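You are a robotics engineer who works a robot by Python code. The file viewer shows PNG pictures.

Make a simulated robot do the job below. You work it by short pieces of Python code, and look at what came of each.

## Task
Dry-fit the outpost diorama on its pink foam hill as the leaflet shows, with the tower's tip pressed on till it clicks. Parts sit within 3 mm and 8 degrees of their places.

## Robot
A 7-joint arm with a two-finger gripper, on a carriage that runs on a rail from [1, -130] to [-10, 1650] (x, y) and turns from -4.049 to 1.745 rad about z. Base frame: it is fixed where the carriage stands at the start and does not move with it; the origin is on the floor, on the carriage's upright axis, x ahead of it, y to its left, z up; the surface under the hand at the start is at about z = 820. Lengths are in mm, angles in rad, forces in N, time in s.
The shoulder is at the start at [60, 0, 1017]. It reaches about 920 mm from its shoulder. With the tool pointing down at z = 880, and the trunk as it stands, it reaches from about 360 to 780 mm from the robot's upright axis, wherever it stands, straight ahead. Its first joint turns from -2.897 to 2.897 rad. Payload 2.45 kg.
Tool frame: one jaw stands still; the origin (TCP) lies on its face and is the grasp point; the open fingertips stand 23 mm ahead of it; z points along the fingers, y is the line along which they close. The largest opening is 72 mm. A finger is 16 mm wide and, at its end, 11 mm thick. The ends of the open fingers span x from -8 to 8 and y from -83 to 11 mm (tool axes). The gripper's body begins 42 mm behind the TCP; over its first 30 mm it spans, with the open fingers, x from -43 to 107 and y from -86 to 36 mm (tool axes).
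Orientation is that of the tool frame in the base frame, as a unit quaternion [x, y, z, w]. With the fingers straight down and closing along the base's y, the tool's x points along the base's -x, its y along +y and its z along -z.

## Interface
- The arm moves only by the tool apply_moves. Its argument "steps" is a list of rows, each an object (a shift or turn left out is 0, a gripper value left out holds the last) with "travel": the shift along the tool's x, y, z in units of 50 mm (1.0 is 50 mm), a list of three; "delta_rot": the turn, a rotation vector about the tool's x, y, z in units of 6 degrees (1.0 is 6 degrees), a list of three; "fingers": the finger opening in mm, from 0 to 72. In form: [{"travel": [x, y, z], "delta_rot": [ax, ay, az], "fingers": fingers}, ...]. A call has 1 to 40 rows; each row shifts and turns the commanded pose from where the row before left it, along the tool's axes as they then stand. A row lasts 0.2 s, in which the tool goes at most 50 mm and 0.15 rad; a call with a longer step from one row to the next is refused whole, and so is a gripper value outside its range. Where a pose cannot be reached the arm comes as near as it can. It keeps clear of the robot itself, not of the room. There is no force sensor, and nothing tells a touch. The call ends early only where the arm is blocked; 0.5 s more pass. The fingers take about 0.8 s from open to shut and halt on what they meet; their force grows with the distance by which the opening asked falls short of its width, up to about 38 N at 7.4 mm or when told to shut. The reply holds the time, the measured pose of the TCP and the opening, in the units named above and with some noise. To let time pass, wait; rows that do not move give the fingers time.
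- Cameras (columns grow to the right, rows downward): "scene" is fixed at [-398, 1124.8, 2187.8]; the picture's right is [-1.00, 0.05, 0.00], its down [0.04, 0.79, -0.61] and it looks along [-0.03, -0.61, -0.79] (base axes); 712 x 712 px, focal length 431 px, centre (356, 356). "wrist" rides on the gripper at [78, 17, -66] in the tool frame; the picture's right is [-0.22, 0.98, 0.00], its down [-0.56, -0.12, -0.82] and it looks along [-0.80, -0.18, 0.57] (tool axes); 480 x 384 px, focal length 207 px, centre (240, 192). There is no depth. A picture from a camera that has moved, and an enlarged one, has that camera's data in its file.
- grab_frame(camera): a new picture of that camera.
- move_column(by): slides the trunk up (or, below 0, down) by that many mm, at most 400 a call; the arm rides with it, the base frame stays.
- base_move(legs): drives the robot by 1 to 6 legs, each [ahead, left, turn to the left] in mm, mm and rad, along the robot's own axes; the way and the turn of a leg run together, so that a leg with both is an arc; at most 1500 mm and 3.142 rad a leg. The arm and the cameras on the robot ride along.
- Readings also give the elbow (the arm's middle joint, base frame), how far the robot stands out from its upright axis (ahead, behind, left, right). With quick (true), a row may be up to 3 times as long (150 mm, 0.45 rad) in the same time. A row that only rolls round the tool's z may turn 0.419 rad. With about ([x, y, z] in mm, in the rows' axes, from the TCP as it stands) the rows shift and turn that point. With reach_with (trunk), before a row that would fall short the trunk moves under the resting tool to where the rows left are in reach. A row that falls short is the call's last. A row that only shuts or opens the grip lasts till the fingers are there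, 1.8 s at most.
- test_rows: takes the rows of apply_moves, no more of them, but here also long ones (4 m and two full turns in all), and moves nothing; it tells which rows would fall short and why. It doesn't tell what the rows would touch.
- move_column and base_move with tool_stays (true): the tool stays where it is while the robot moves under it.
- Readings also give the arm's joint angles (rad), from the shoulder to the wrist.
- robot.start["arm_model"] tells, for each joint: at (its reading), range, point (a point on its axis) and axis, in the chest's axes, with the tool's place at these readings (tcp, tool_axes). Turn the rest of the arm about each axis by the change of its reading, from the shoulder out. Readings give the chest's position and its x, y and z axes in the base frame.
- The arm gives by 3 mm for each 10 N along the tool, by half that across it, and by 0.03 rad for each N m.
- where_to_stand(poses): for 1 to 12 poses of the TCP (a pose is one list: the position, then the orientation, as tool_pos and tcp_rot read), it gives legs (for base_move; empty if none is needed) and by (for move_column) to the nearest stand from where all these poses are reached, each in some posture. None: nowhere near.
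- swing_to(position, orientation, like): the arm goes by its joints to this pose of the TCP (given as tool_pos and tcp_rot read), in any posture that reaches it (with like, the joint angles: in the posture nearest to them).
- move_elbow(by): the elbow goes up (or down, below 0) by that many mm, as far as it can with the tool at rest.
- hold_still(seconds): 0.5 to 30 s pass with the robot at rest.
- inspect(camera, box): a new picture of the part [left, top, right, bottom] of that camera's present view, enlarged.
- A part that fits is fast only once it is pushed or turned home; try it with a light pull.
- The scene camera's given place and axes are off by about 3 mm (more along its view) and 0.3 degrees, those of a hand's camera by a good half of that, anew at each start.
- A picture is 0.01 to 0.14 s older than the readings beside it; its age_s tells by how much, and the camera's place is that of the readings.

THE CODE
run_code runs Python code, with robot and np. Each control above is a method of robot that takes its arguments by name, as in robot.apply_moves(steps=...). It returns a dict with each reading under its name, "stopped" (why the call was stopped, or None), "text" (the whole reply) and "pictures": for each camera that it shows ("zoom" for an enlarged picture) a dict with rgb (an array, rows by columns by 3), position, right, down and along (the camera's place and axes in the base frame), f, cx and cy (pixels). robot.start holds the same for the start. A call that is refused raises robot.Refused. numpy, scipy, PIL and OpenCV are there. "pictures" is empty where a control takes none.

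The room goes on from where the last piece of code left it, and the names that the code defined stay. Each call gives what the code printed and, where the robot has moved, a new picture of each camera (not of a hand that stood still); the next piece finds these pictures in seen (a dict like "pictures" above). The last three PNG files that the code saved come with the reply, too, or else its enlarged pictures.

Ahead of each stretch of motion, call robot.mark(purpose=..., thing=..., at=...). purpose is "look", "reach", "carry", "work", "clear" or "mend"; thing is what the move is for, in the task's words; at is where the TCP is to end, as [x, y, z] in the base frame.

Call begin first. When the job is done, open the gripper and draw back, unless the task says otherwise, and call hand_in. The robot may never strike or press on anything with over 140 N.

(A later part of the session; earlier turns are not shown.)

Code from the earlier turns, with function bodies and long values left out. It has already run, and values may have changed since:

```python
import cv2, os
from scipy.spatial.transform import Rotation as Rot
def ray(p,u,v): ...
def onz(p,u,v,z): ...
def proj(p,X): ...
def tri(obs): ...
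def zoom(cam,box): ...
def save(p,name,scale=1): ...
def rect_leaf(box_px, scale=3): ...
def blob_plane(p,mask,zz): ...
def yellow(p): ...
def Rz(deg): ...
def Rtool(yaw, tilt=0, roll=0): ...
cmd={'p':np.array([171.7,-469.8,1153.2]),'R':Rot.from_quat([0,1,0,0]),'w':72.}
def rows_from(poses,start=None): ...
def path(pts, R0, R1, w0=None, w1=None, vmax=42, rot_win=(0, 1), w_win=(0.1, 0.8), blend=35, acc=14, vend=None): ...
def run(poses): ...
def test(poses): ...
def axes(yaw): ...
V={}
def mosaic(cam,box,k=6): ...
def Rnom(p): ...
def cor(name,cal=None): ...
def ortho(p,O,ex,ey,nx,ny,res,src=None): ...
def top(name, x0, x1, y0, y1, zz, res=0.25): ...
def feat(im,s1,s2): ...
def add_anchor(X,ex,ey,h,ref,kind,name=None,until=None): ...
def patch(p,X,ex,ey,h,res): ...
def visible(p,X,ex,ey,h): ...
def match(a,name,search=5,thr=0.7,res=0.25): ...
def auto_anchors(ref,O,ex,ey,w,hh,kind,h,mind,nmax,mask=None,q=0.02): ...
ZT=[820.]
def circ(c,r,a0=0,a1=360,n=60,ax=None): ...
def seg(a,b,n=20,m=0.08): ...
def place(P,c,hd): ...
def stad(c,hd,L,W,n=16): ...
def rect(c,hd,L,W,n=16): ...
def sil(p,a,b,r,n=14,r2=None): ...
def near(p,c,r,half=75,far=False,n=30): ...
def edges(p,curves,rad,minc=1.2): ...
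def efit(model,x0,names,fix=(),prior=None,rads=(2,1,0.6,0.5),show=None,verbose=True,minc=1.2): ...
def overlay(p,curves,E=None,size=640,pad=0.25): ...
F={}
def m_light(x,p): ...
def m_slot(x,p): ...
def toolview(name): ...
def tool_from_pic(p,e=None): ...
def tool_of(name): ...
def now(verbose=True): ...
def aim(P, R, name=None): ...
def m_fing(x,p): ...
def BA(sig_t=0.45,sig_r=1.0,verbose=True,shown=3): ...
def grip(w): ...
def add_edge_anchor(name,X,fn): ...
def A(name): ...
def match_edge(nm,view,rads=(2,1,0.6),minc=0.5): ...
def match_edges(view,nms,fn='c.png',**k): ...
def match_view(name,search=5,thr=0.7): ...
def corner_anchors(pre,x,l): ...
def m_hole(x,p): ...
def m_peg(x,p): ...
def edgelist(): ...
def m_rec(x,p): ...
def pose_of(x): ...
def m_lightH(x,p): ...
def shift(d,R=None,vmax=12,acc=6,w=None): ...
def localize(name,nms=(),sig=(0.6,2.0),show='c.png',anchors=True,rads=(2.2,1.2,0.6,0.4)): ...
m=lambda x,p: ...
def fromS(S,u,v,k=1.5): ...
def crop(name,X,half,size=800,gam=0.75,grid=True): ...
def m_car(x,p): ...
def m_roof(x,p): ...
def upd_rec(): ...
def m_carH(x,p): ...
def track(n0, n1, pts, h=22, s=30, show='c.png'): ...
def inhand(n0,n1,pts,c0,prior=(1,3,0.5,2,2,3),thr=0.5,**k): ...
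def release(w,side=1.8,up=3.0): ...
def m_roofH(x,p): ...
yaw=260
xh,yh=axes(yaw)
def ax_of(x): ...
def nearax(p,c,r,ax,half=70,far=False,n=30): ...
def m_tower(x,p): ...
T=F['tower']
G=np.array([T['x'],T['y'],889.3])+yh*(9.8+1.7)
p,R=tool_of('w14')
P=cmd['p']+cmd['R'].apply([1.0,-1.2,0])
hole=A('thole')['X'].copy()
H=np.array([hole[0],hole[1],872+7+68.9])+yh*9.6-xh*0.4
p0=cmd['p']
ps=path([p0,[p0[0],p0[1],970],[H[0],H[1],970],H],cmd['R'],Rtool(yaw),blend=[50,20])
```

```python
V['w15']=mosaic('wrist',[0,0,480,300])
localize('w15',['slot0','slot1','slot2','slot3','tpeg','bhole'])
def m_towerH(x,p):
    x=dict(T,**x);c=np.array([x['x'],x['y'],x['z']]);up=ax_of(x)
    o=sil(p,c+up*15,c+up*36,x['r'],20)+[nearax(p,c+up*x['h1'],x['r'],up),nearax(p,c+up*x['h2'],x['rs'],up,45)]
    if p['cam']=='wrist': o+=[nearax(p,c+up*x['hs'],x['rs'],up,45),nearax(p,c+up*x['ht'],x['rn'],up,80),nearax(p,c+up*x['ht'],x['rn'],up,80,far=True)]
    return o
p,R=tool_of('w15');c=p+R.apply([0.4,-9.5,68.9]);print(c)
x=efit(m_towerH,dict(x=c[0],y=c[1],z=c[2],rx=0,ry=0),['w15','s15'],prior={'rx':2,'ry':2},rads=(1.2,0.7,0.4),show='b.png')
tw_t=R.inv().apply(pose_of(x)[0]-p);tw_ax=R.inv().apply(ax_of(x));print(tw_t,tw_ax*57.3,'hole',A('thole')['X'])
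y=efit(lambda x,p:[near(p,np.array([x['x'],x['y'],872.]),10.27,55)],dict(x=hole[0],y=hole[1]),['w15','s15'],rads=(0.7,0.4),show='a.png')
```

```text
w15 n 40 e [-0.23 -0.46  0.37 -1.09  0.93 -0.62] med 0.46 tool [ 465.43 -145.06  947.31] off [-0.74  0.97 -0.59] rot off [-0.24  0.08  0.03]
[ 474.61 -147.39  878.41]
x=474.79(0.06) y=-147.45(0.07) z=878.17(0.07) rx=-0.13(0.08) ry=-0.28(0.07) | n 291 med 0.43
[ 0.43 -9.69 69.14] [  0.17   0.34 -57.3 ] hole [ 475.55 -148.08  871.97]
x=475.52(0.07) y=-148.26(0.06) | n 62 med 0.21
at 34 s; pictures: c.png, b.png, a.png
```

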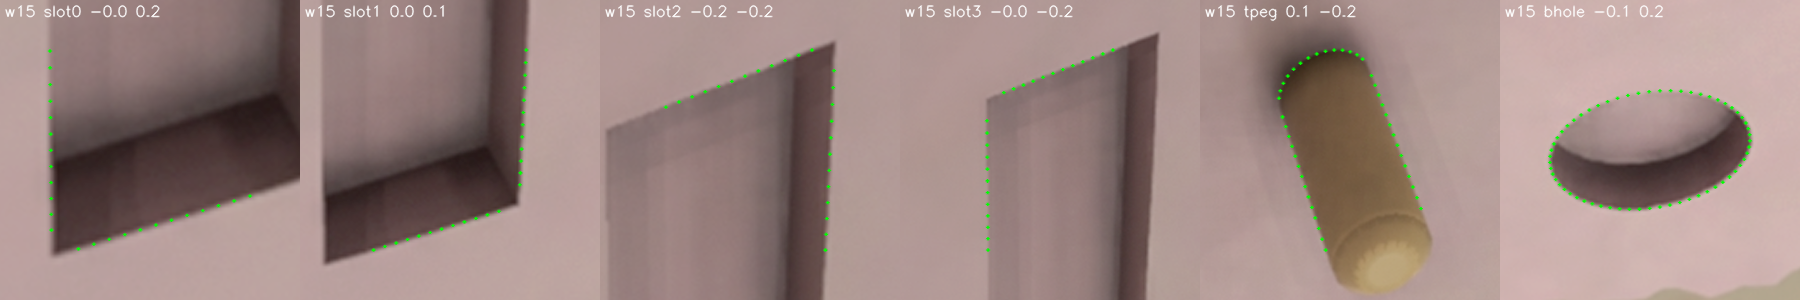

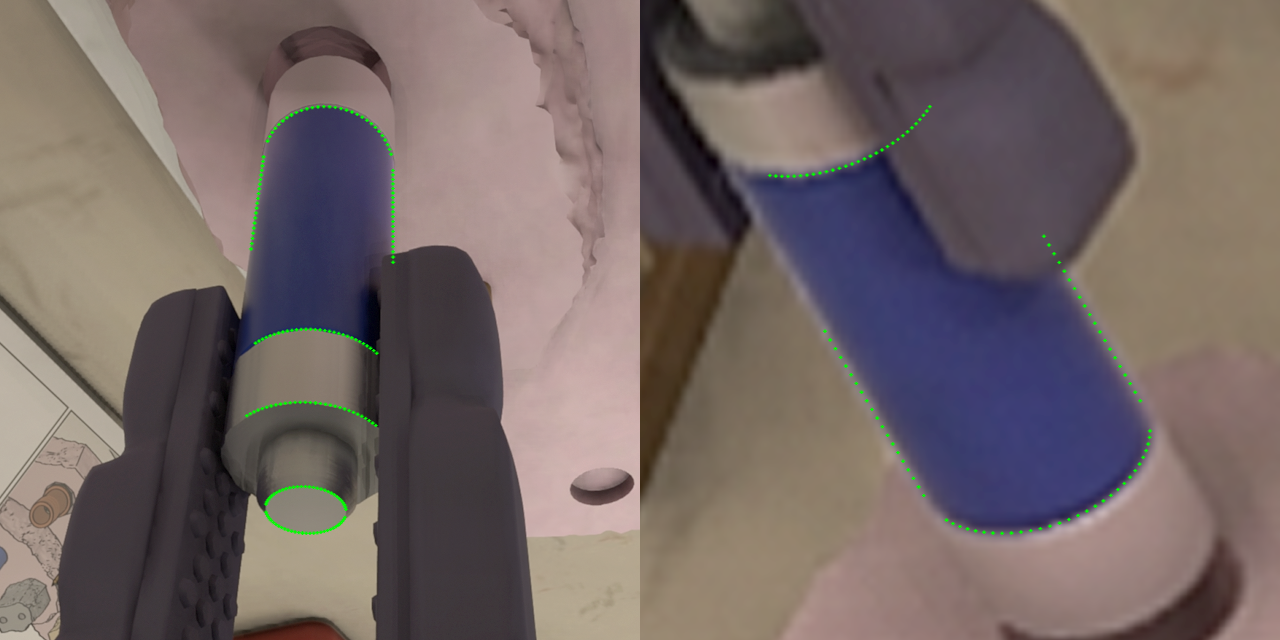

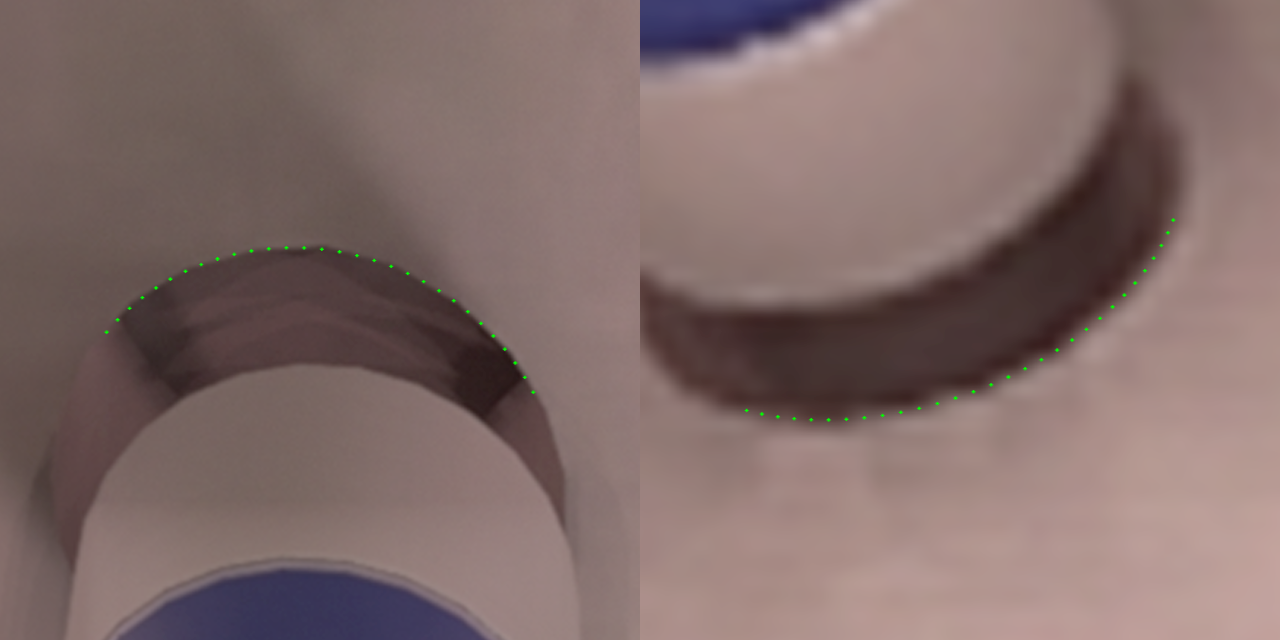

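```python
p0=cmd['p'];d=np.array([0.65,-0.65,0]);r=run([(p0+d*.7+[0,0,-1.5],cmd['R']),(p0+d+[0,0,-4],cmd['R']),(p0+d+[0,0,-5.2],cmd['R'])])
V['w16']=mosaic('wrist',[60,0,420,240]);V['s16']=mosaic('scene',[95,260,195,360])
localize('w16',['slot0','slot1','slot2','slot3','tpeg','bhole'],show=None)
p,R=tool_of('w16');c=p+R.apply(tw_t);print(c)
x=efit(m_towerH,dict(x=c[0],y=c[1],z=c[2],rx=0,ry=0),['w16','s16'],prior={'rx':2,'ry':2},rads=(1.2,0.7,0.4))
save(np.hstack([crop(n,[475.5,-148.2,873],20,700)['rgb'] for n in['w16','s16']]),'a.png')
```

```text
t 34.7 stopped None pos [467.4, -146.7, 942.7] err [ 0.58 -0.03  0.  ] rot err deg [-0.25 -0.06  0.02] w 18.9 q [0.682, 0.489, 0.433, 2.061, -0.531, 0.764, -1.623]
w16 n 33 e [ 0.51  1.25  0.18 -0.73  2.22  0.68] med 0.84 tool [ 466.6  -146.92  943.36] off [-0.22 -0.25  0.66] rot off [-0.3   0.06  0.02]
[ 475.99 -149.39  874.22]
x=476.00(0.06) y=-149.42(0.07) z=874.25(0.07) rx=-0.20(0.08) ry=-0.31(0.07) | n 288 med 0.47
at 35 s; pictures: scene, wrist, a.png
```

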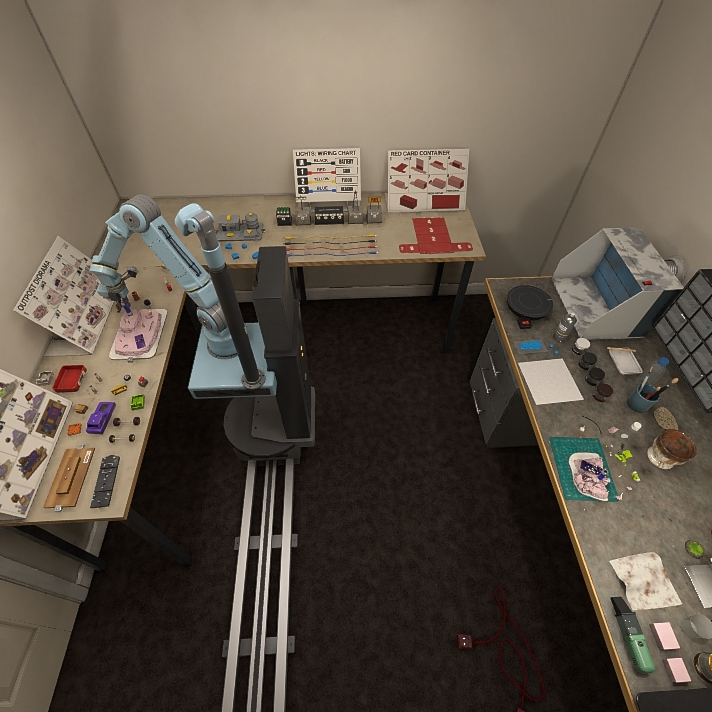

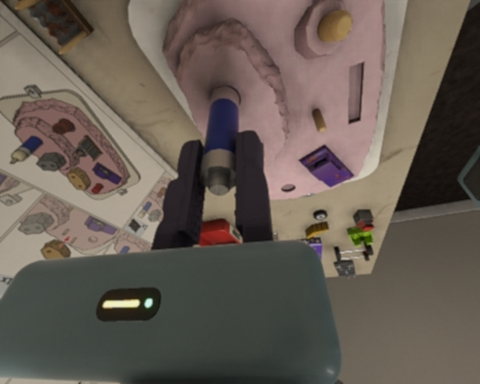

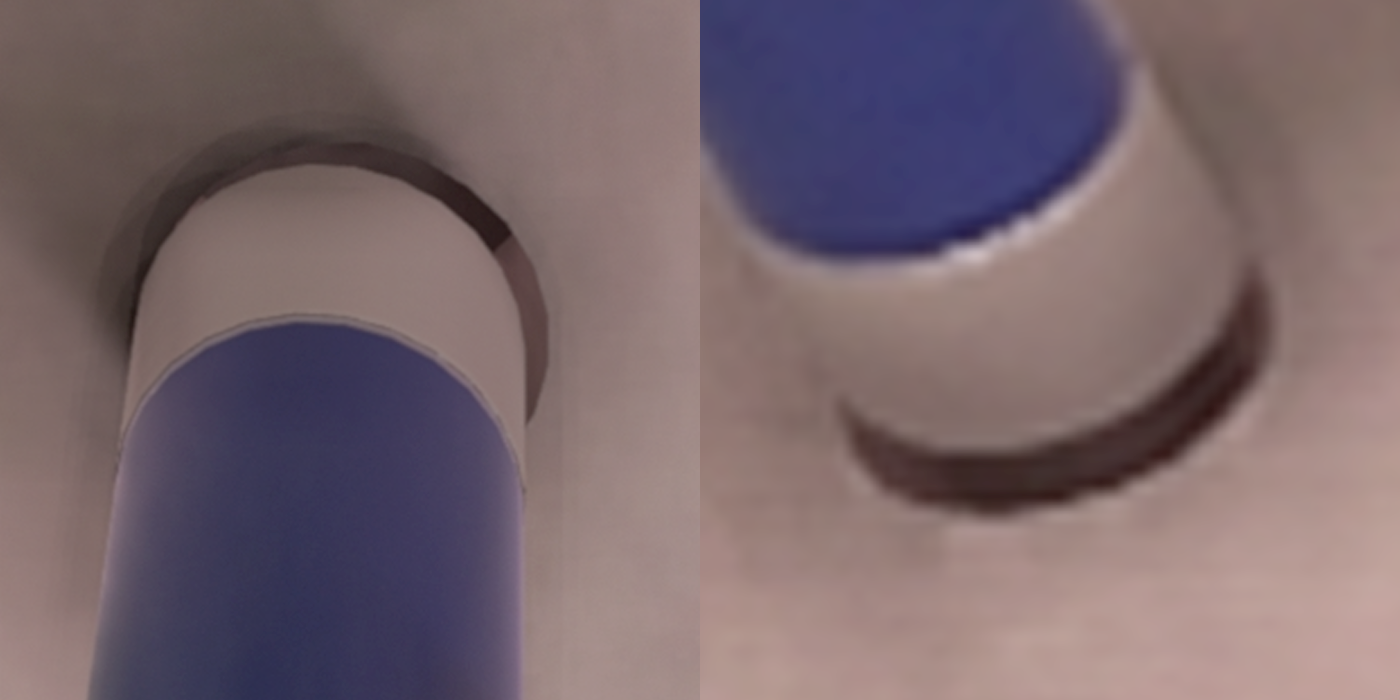

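```python
p0=cmd['p'];d=np.array([-0.35,0.95,0]);r=run([(p0+d+[0,0,-0.7],cmd['R']),(p0+d+[0,0,-2.2],cmd['R']),(p0+d+[0,0,-4.0],cmd['R'])])
V['w17']=mosaic('wrist',[60,0,420,240]);V['s17']=mosaic('scene',[95,260,195,360])
localize('w17',['slot0','slot1','slot2','slot3','tpeg','bhole'],show=None)
p,R=tool_of('w17');c=p+R.apply(tw_t);print(c)
x=efit(m_towerH,dict(x=c[0],y=c[1],z=c[2],rx=0,ry=0),['w17','s17'],prior={'rx':2,'ry':2},rads=(1.2,0.7,0.4))
save(np.hstack([crop(n,[475.5,-148.2,873],20,700)['rgb'] for n in['w17','s17']]),'a.png')
```

```text
t 35.6 stopped None pos [466.7, -145.0, 939.8] err [0.23 0.72 1.1 ] rot err deg [-0.25 -0.06  0.02] w 18.9 q [0.677, 0.494, 0.428, 2.068, -0.532, 0.75, -1.613]
w17 n 31 e [ 0.82 -0.28  0.6  -0.53 -0.43  1.36] med 0.67 tool [ 465.9  -145.91  939.52] off [-0.57 -0.19  0.82] rot off [-0.28  0.04  0.04]
[ 475.31 -148.34  870.39]
x=475.30(0.06) y=-148.35(0.07) z=870.37(0.07) rx=-0.20(0.08) ry=-0.29(0.07) | n 285 med 0.45
at 36 s; pictures: scene, wrist, a.png
```

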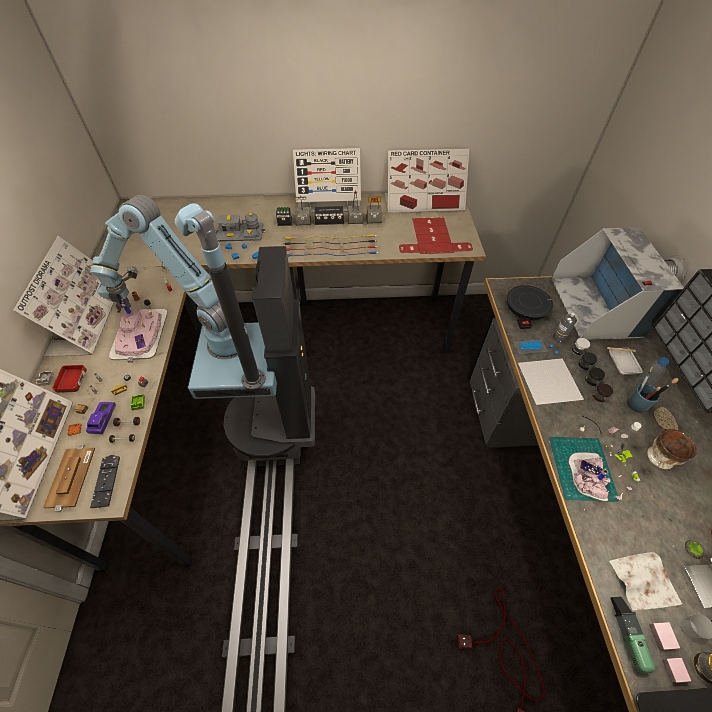

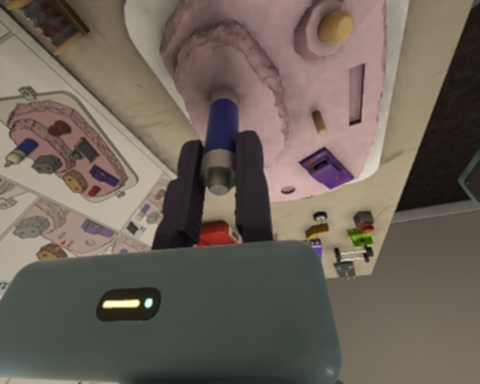

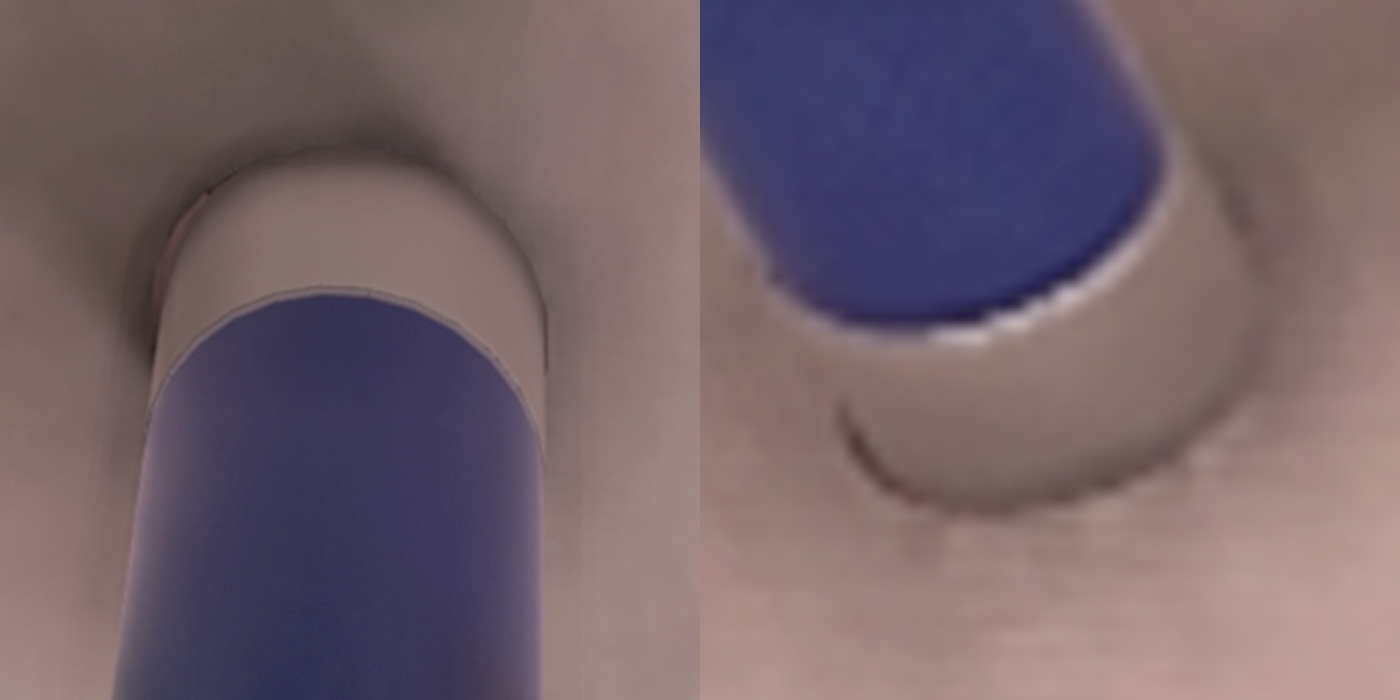

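```python
shift([0.3,0.1,-21.5],vmax=7,acc=4)
V['w18']=mosaic('wrist',[60,0,420,240]);V['s18']=mosaic('scene',[95,260,195,360])
localize('w18',['slot0','slot1','slot2','slot3','tpeg','bhole'],show=None)
def m_towerIn(x,p):
    x=dict(T,**x);c=np.array([x['x'],x['y'],x['z']]);up=ax_of(x)
    o=sil(p,c+up*26,c+up*38,x['r'],20)+[nearax(p,c+up*x['h2'],x['rs'],up,45)]
    if p['cam']=='wrist': o+=[nearax(p,c+up*x['hs'],x['rs'],up,45),nearax(p,c+up*x['ht'],x['rn'],up,80),nearax(p,c+up*x['ht'],x['rn'],up,80,far=True)]
    return o
p,R=tool_of('w18');c=p+R.apply(tw_t);print(c)
x=efit(m_towerIn,dict(x=c[0],y=c[1],z=c[2],rx=0,ry=0),['w18','s18'],prior={'rx':2,'ry':2},rads=(1.5,0.7,0.4),show='a.png')
```

```text
t 36.8 stopped None pos [467.1, -146.9, 919.0] err [ 0.33 -1.28  1.8 ] rot err deg [-0.34 -0.13  0.02] w 18.9 q [0.656, 0.532, 0.403, 2.082, -0.548, 0.688, -1.567]
w18 n 25 e [ 1.42  0.17 -0.33 -1.26 -0.09 -2.24] med 0.54 tool [ 466.37 -146.12  919.4 ] off [-0.4 -0.5  2.2] rot off [-0.31 -0.06  0.01]
[ 475.91 -148.6   850.28]
x=475.42(0.13) y=-149.51(0.19) z=850.27(0.09) rx=-0.92(0.18) ry=-0.00(0.13) | n 222 med 0.44
at 37 s; pictures: scene, wrist, a.png
```

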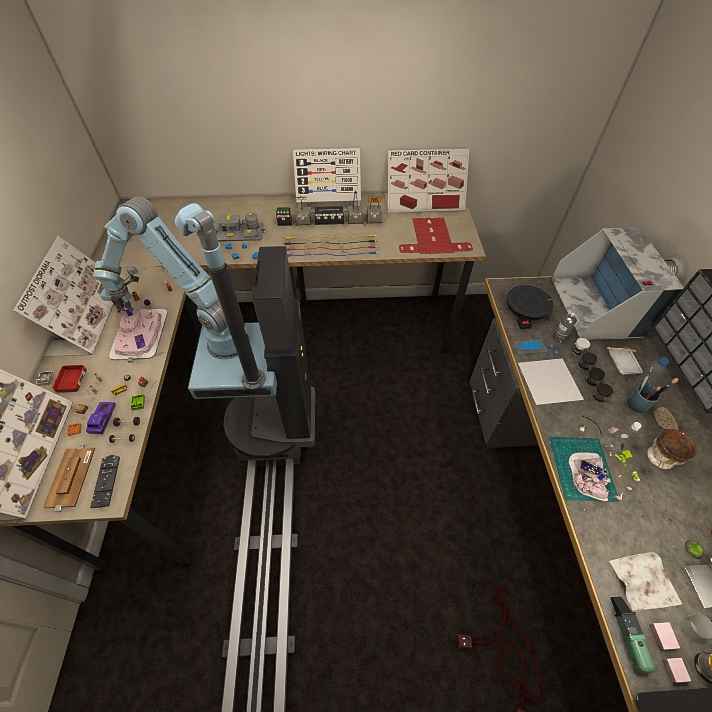

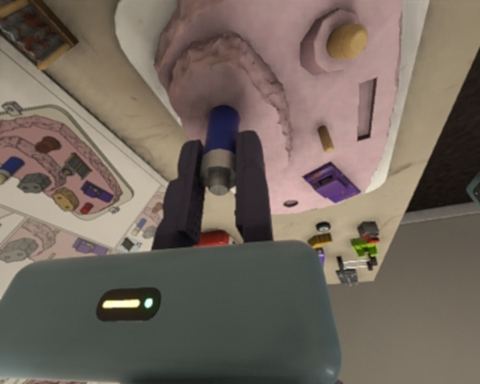

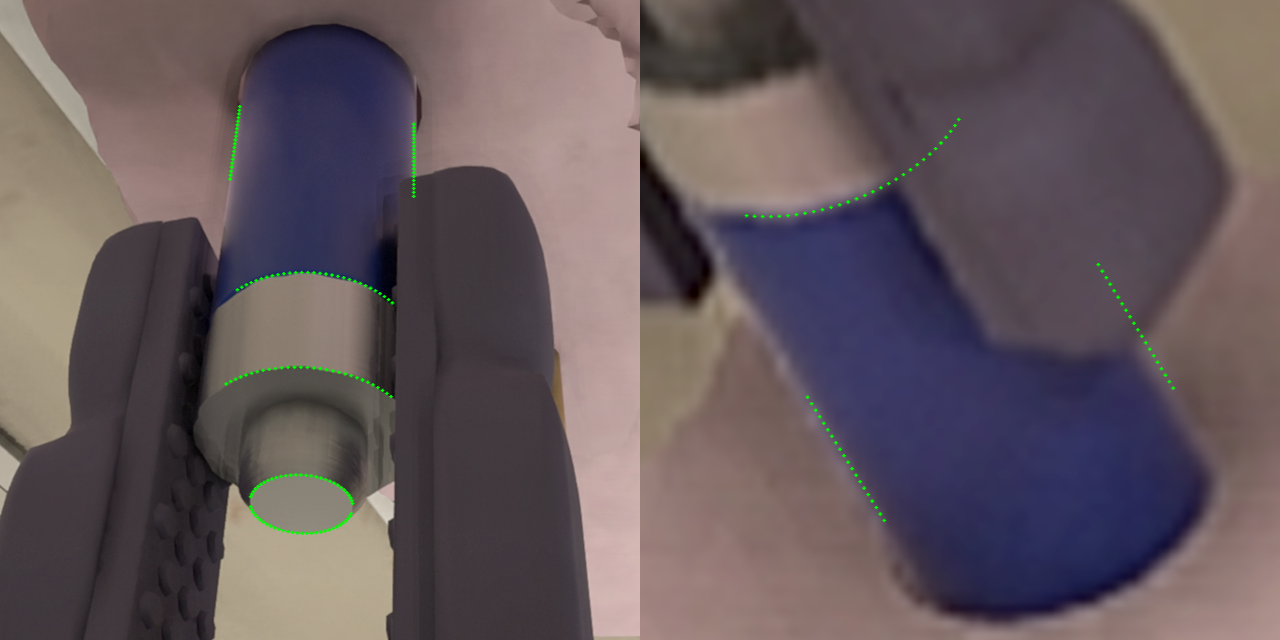

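```python
robot.mark(purpose='clear',thing="tower (leaflet step 4)",at=(cmd['p']+[-2,0,22]).tolist())
y=cmd['R'].apply([0,1,0]);P=cmd['p'].copy();R=cmd['R']
r=run([(P+[0,0,1],R,30),(P+y*1.5+[0,0,1.5],R,30),(P+y*3+[0,0,4],R,30),(P+y*3.2+[0,0,12],R,30),(P+y*3.2+[0,0,24],R,30),(P+y*3.2+[0,0,32],R,30)])
V['w19']=mosaic('wrist',[0,0,480,300]);V['s19']=mosaic('scene',[95,260,195,360])
localize('w19',['slot0','slot1','slot2','slot3','tpeg','bhole'],show=None)
def m_towerFree(x,p):
    x=dict(T,**x);c=np.array([x['x'],x['y'],x['z']]);up=ax_of(x)
    o=sil(p,c+up*26,c+up*56,x['r'],20)+[nearax(p,c+up*x['h2'],x['rs'],up,60),nearax(p,c+up*x['hs'],x['rs'],up,60)]
    if p['cam']=='wrist': o+=[nearax(p,c+up*x['ht'],x['rn'],up,80),nearax(p,c+up*x['ht'],x['rn'],up,80,far=True)]
    return o
TI=efit(m_towerFree,dict(x=475.5,y=-148.3,z=850,rx=0,ry=0),['w19','s19'],prior={'rx':1,'ry':1},rads=(1.5,0.7,0.4),show='a.png')
print(pose_of(TI)[0]+ax_of(TI)*T['hs'])
```

```text
t 38.4 stopped None pos [463.0, -143.5, 949.3] err [-0.62  1.57  0.1 ] rot err deg [-0.34 -0.13  0.02] w 29.5 q [0.688, 0.468, 0.44, 2.073, -0.522, 0.77, -1.63]
w19 n 39 e [-0.2   0.29  0.07  0.12  0.17 -0.4 ] med 0.52 tool [ 462.4  -144.35  949.77] off [-1.22  0.71  0.57] rot off [-0.33 -0.06 -0.04]
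x=476.05(0.24) y=-148.50(0.36) z=850.44(0.09) rx=-0.06(0.28) ry=-0.29(0.20) | n 263 med 0.61
[ 475.7  -148.43  921.11]
at 38 s; pictures: scene, wrist, a.png
```

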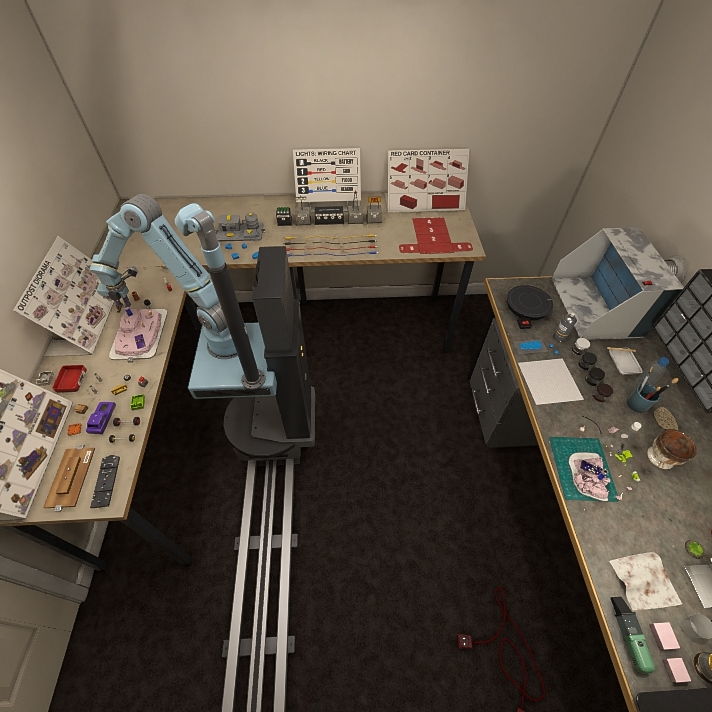

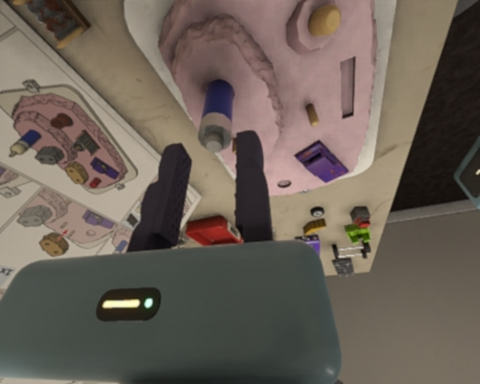

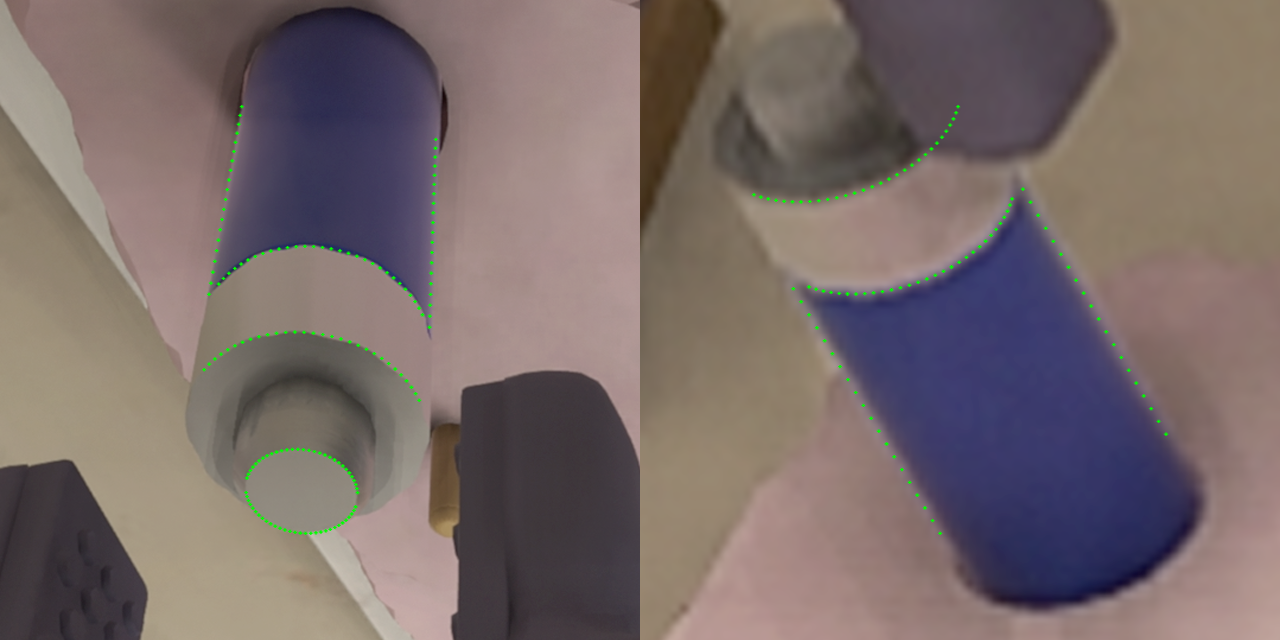

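```python
BA(sig_t=0.6,sig_r=1.5)
def m_tip(x,p):
    c=np.array([x['x'],x['y'],x['z']]);up=ax_of(x)
    o=sil(p,c+up*1,c+up*8,x['r'],10)+[nearax(p,c,x['r'],up,70),nearax(p,c+up*x['ht'],x['rt'],up,170,n=20),nearax(p,c+up*x['hb'],x['rb'],up,60,n=12)]
    return o
F['tip']=efit(m_tip,dict(x=395.2,y=-388,z=ZT[0],r=9.9,ht=30.5,rt=1.7,hb=17.5,rb=3.3),['s0','w0','w8','w9'],fix=['z'],rads=(1.2,0.8,0.5),show='a.png')
t_=F['tip'];p=cor('w9');c=np.array([t_['x'],t_['y'],ZT[0]]);d=c-p['position'];d[2]=0;d/=np.linalg.norm(d);s=np.cross(d,[0,0,1])
im=ortho(p,c-s*15+[0,0,35],s,[0,0,-1],600,800,0.05);im=(255*(im/255.)**.7).astype(np.uint8)
for h in range(0,35,5): cv2.line(im,(0,700-h*20),(600,700-h*20),(0,255,0),1)
for r_ in(-10,-5,0,5,10): cv2.line(im,(300+r_*20,0),(300+r_*20,800),(0,255,0),1)
save(im,'b.png')
```

```text
cost 676 n 2195 scene [-0.02 -2.   -0.32 -0.21  2.13 -3.15] wrist [ 1.38  0.08 -0.54  0.09 -0.66 -0.33] zt 821.21
  w17 31 med px 0.20 p90 0.73 [ 0.65 -0.5   0.49  0.27 -0.62  1.42]
  w18 25 med px 0.16 p90 1.01 [ 1.2   0.03 -0.38 -0.87 -0.37 -2.35]
  w19 39 med px 0.15 p90 0.59 [-0.32  0.09  0.01  0.73  0.13 -0.26]
x=394.07(0.07) y=-387.32(0.06) r=9.49(0.06) ht=30.23(0.13) rt=1.38(0.10) hb=17.10(0.16) rb=3.35(0.20) | n 282 med 0.81
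at 38 s; pictures: b.png
```

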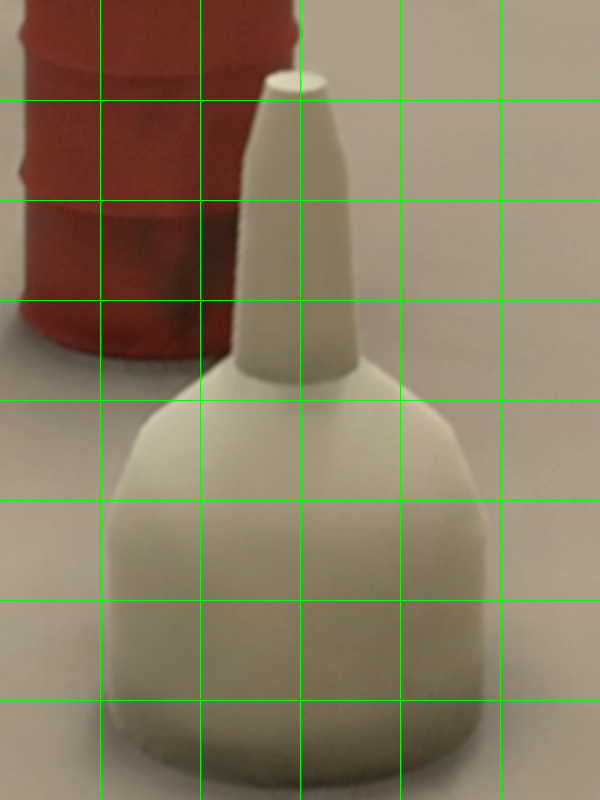

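```python
yaw=260;xh,yh=axes(yaw);t_=F['tip']
H=np.array([t_['x'],t_['y'],872])+yh*11.5
robot.mark(purpose='reach',thing="tower's tip (leaflet step 5)",at=[H[0],H[1],846.5])
p0=cmd['p']
ps=path([p0,[p0[0],p0[1],972],[H[0],H[1],935],H],cmd['R'],Rtool(yaw),blend=[14,40])
print(len(ps));r=run(ps)
V['w20']=mosaic('wrist',[0,0,480,260]);save(V['w20'],'a.png',0.6)
localize('w20')
x=efit(m_tip,dict(F['tip'],z=ZT[0]),['s0','w0','w9','w20'],fix=['z'],rads=(1.0,0.6,0.4),show='b.png');F['tip']=x
```

```text
11
t 41.0 stopped None pos [381.7, -386.5, 870.9] err [-1.04 -1.18 -1.1 ] rot err deg [-0.25 -0.06  0.02] w 29.5 q [1.127, 0.733, 0.36, 1.85, -0.602, 0.733, -2.103]
w20 n 30 e [-0.72  0.1   0.15 -0.48 -1.29  0.52] med 0.36 tool [ 381.58 -385.48  872.43] off [-1.17 -0.16  0.43] rot off [-0.18 -0.02 -0.06]
x=393.82(0.03) y=-387.33(0.04) r=9.42(0.03) ht=30.90(0.05) rt=1.53(0.05) hb=16.98(0.11) rb=3.19(0.12) | n 311 med 0.40
at 41 s; pictures: scene, wrist, a.png
```

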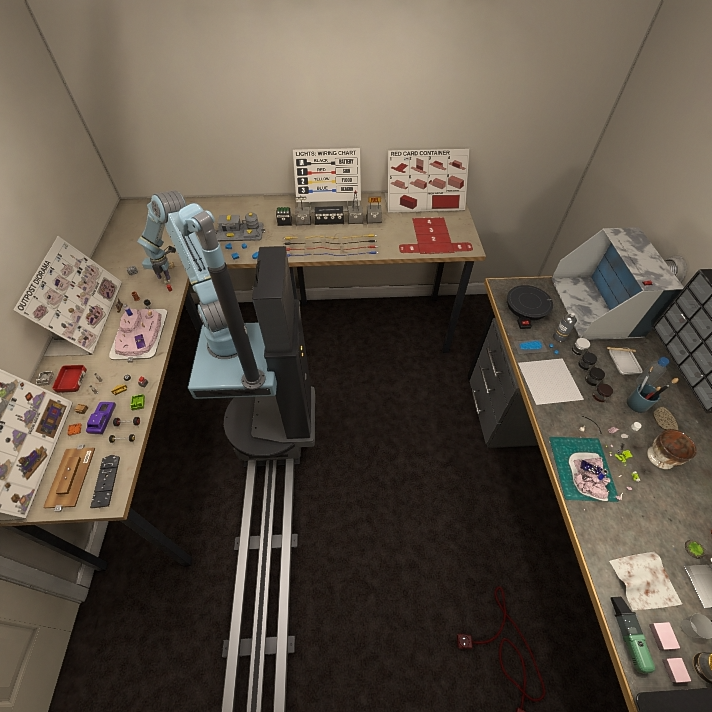

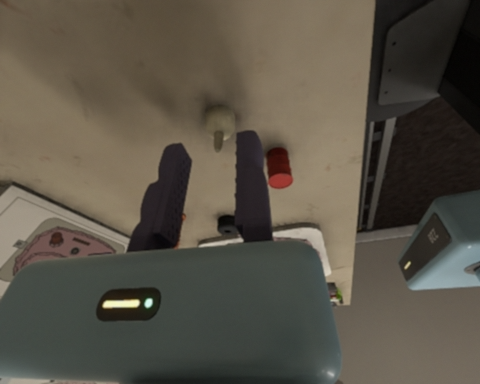

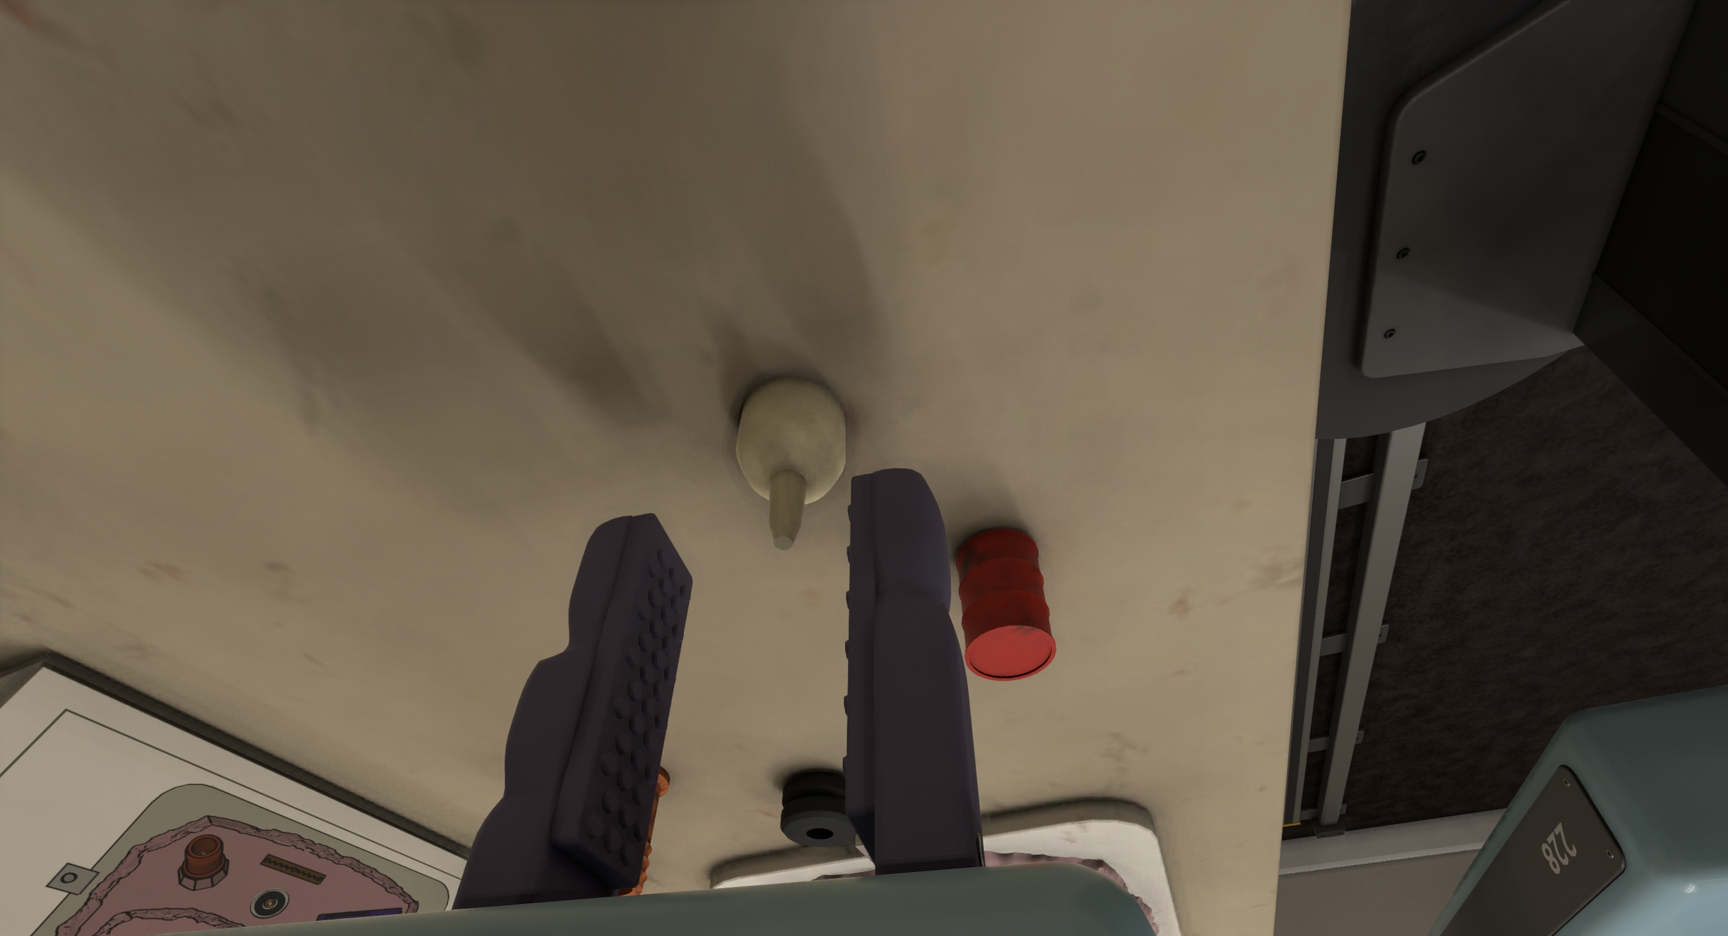

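```python
MEAN=np.array([-0.55,-0.15,0.5])
def aim(P,R,name,k=0.45):
    p,Q=tool_of(name)
    return np.array(P,float)-(k*(p-cmd['p'])+(1-k)*MEAN),(Q*cmd['R'].inv()).inv()*R
t_=F['tip'];G=np.array([t_['x'],t_['y'],ZT[0]+2.3+23])+yh*(9.45+1.2)
P,R=aim(G,Rtool(yaw),'w20');print(G,P)
r=run(path([cmd['p'],P+[0,0,12],P],cmd['R'],R,vmax=14,acc=7,blend=6))
V['w21']=mosaic('wrist',[0,0,400,260]);save(V['w21'],'a.png',0.6)
localize('w21')
p,R=tool_of('w21');print(R.inv().apply([t_['x'],t_['y'],ZT[0]]-p))
```

```text
[ 383.33 -385.48  846.51] [ 384.16 -385.33  846.04]
t 42.1 stopped None pos [384.1, -385.1, 845.2] err [-0.06  0.23 -0.84] rot err deg [-0.18 -0.02 -0.13] w 29.5 q [1.108, 0.784, 0.335, 1.852, -0.611, 0.672, -2.063]
w21 n 22 e [ 0.97  0.5  -0.85 -1.13  0.46 -2.18] med 0.33 tool [ 383.15 -385.46  845.74] off [-1.01 -0.13 -0.3 ] rot off [-0.34 -0.01 -0.15]
[ -0.09 -10.83  24.53]
at 42 s; pictures: scene, wrist, a.png
```

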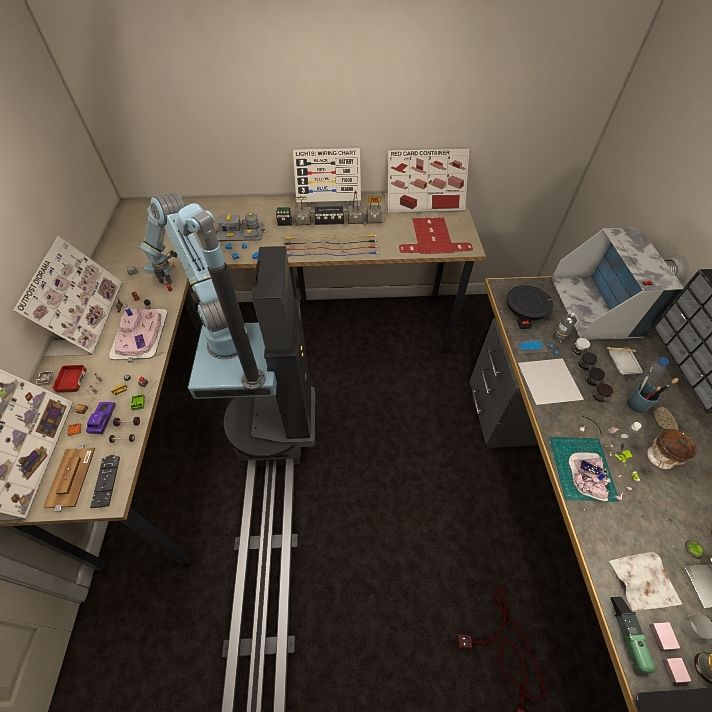

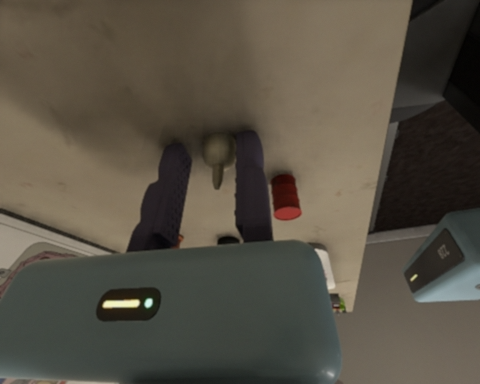

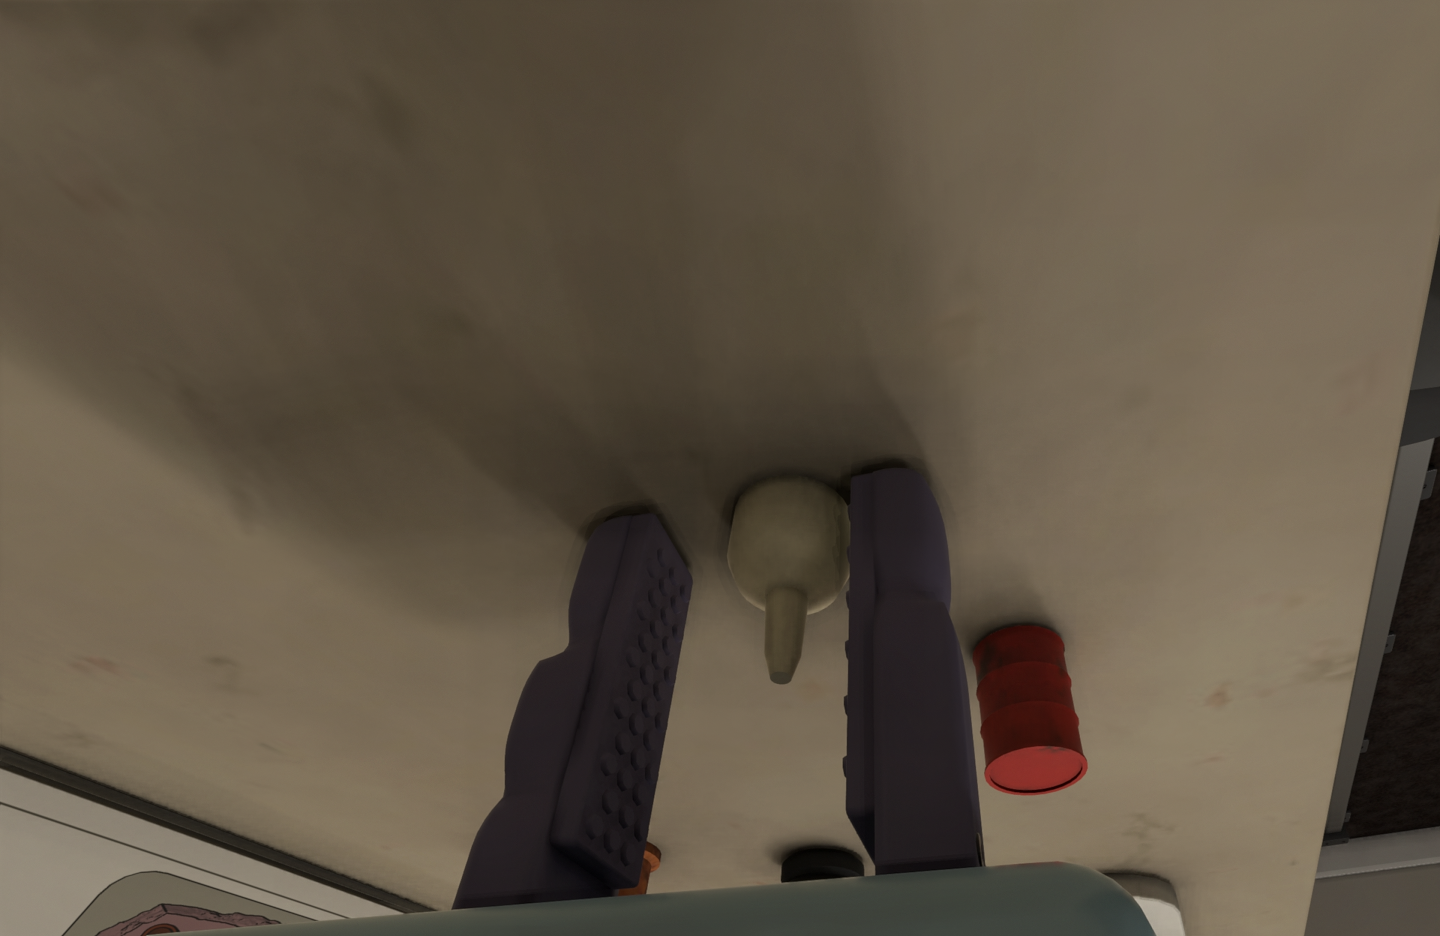

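```python
grip(11.5)
top_=pose_of(TI)[0]+ax_of(TI)*T['hs']
H=np.array([top_[0],top_[1],928+6+24.5])+yh*9.0-MEAN
robot.mark(purpose='carry',thing="tower's tip (leaflet step 5)",at=[H[0],H[1],946])
p0=cmd['p']
ps=path([p0,[p0[0],p0[1],945],[H[0],H[1],982],H],cmd['R'],Rz(0)*Rot.from_rotvec(np.radians([0.27,0,0]))*Rtool(yaw),blend=[55,22])
print(len(ps));r=run(ps)
V['w22']=mosaic('wrist',[0,0,480,300]);V['s22']=mosaic('scene',[95,260,195,360])
localize('w22',['slot0','slot1','slot2','slot3','tpeg','bhole'],show=None)
save(np.hstack([crop(n,[475.7,-148.4,935],32,900)['rgb'] for n in['w22','s22']]),'a.png')
```

```text
grip 17.4 None t 43.0
12
t 45.9 stopped None pos [468.9, -147.7, 958.9] err [ 1.52 -0.98  0.9 ] rot err deg [-0.02  0.06  0.02] w 17.4 q [0.714, 0.468, 0.469, 2.044, -0.524, 0.815, -1.655]
w22 n 44 e [ 0.55 -0.48 -0.17 -0.87 -0.02  1.68] med 0.17 tool [ 467.71 -146.41  958.61] off [0.33 0.31 0.61] rot off [-0.01 -0.07  0.01]
at 46 s; pictures: scene, wrist, a.png
```

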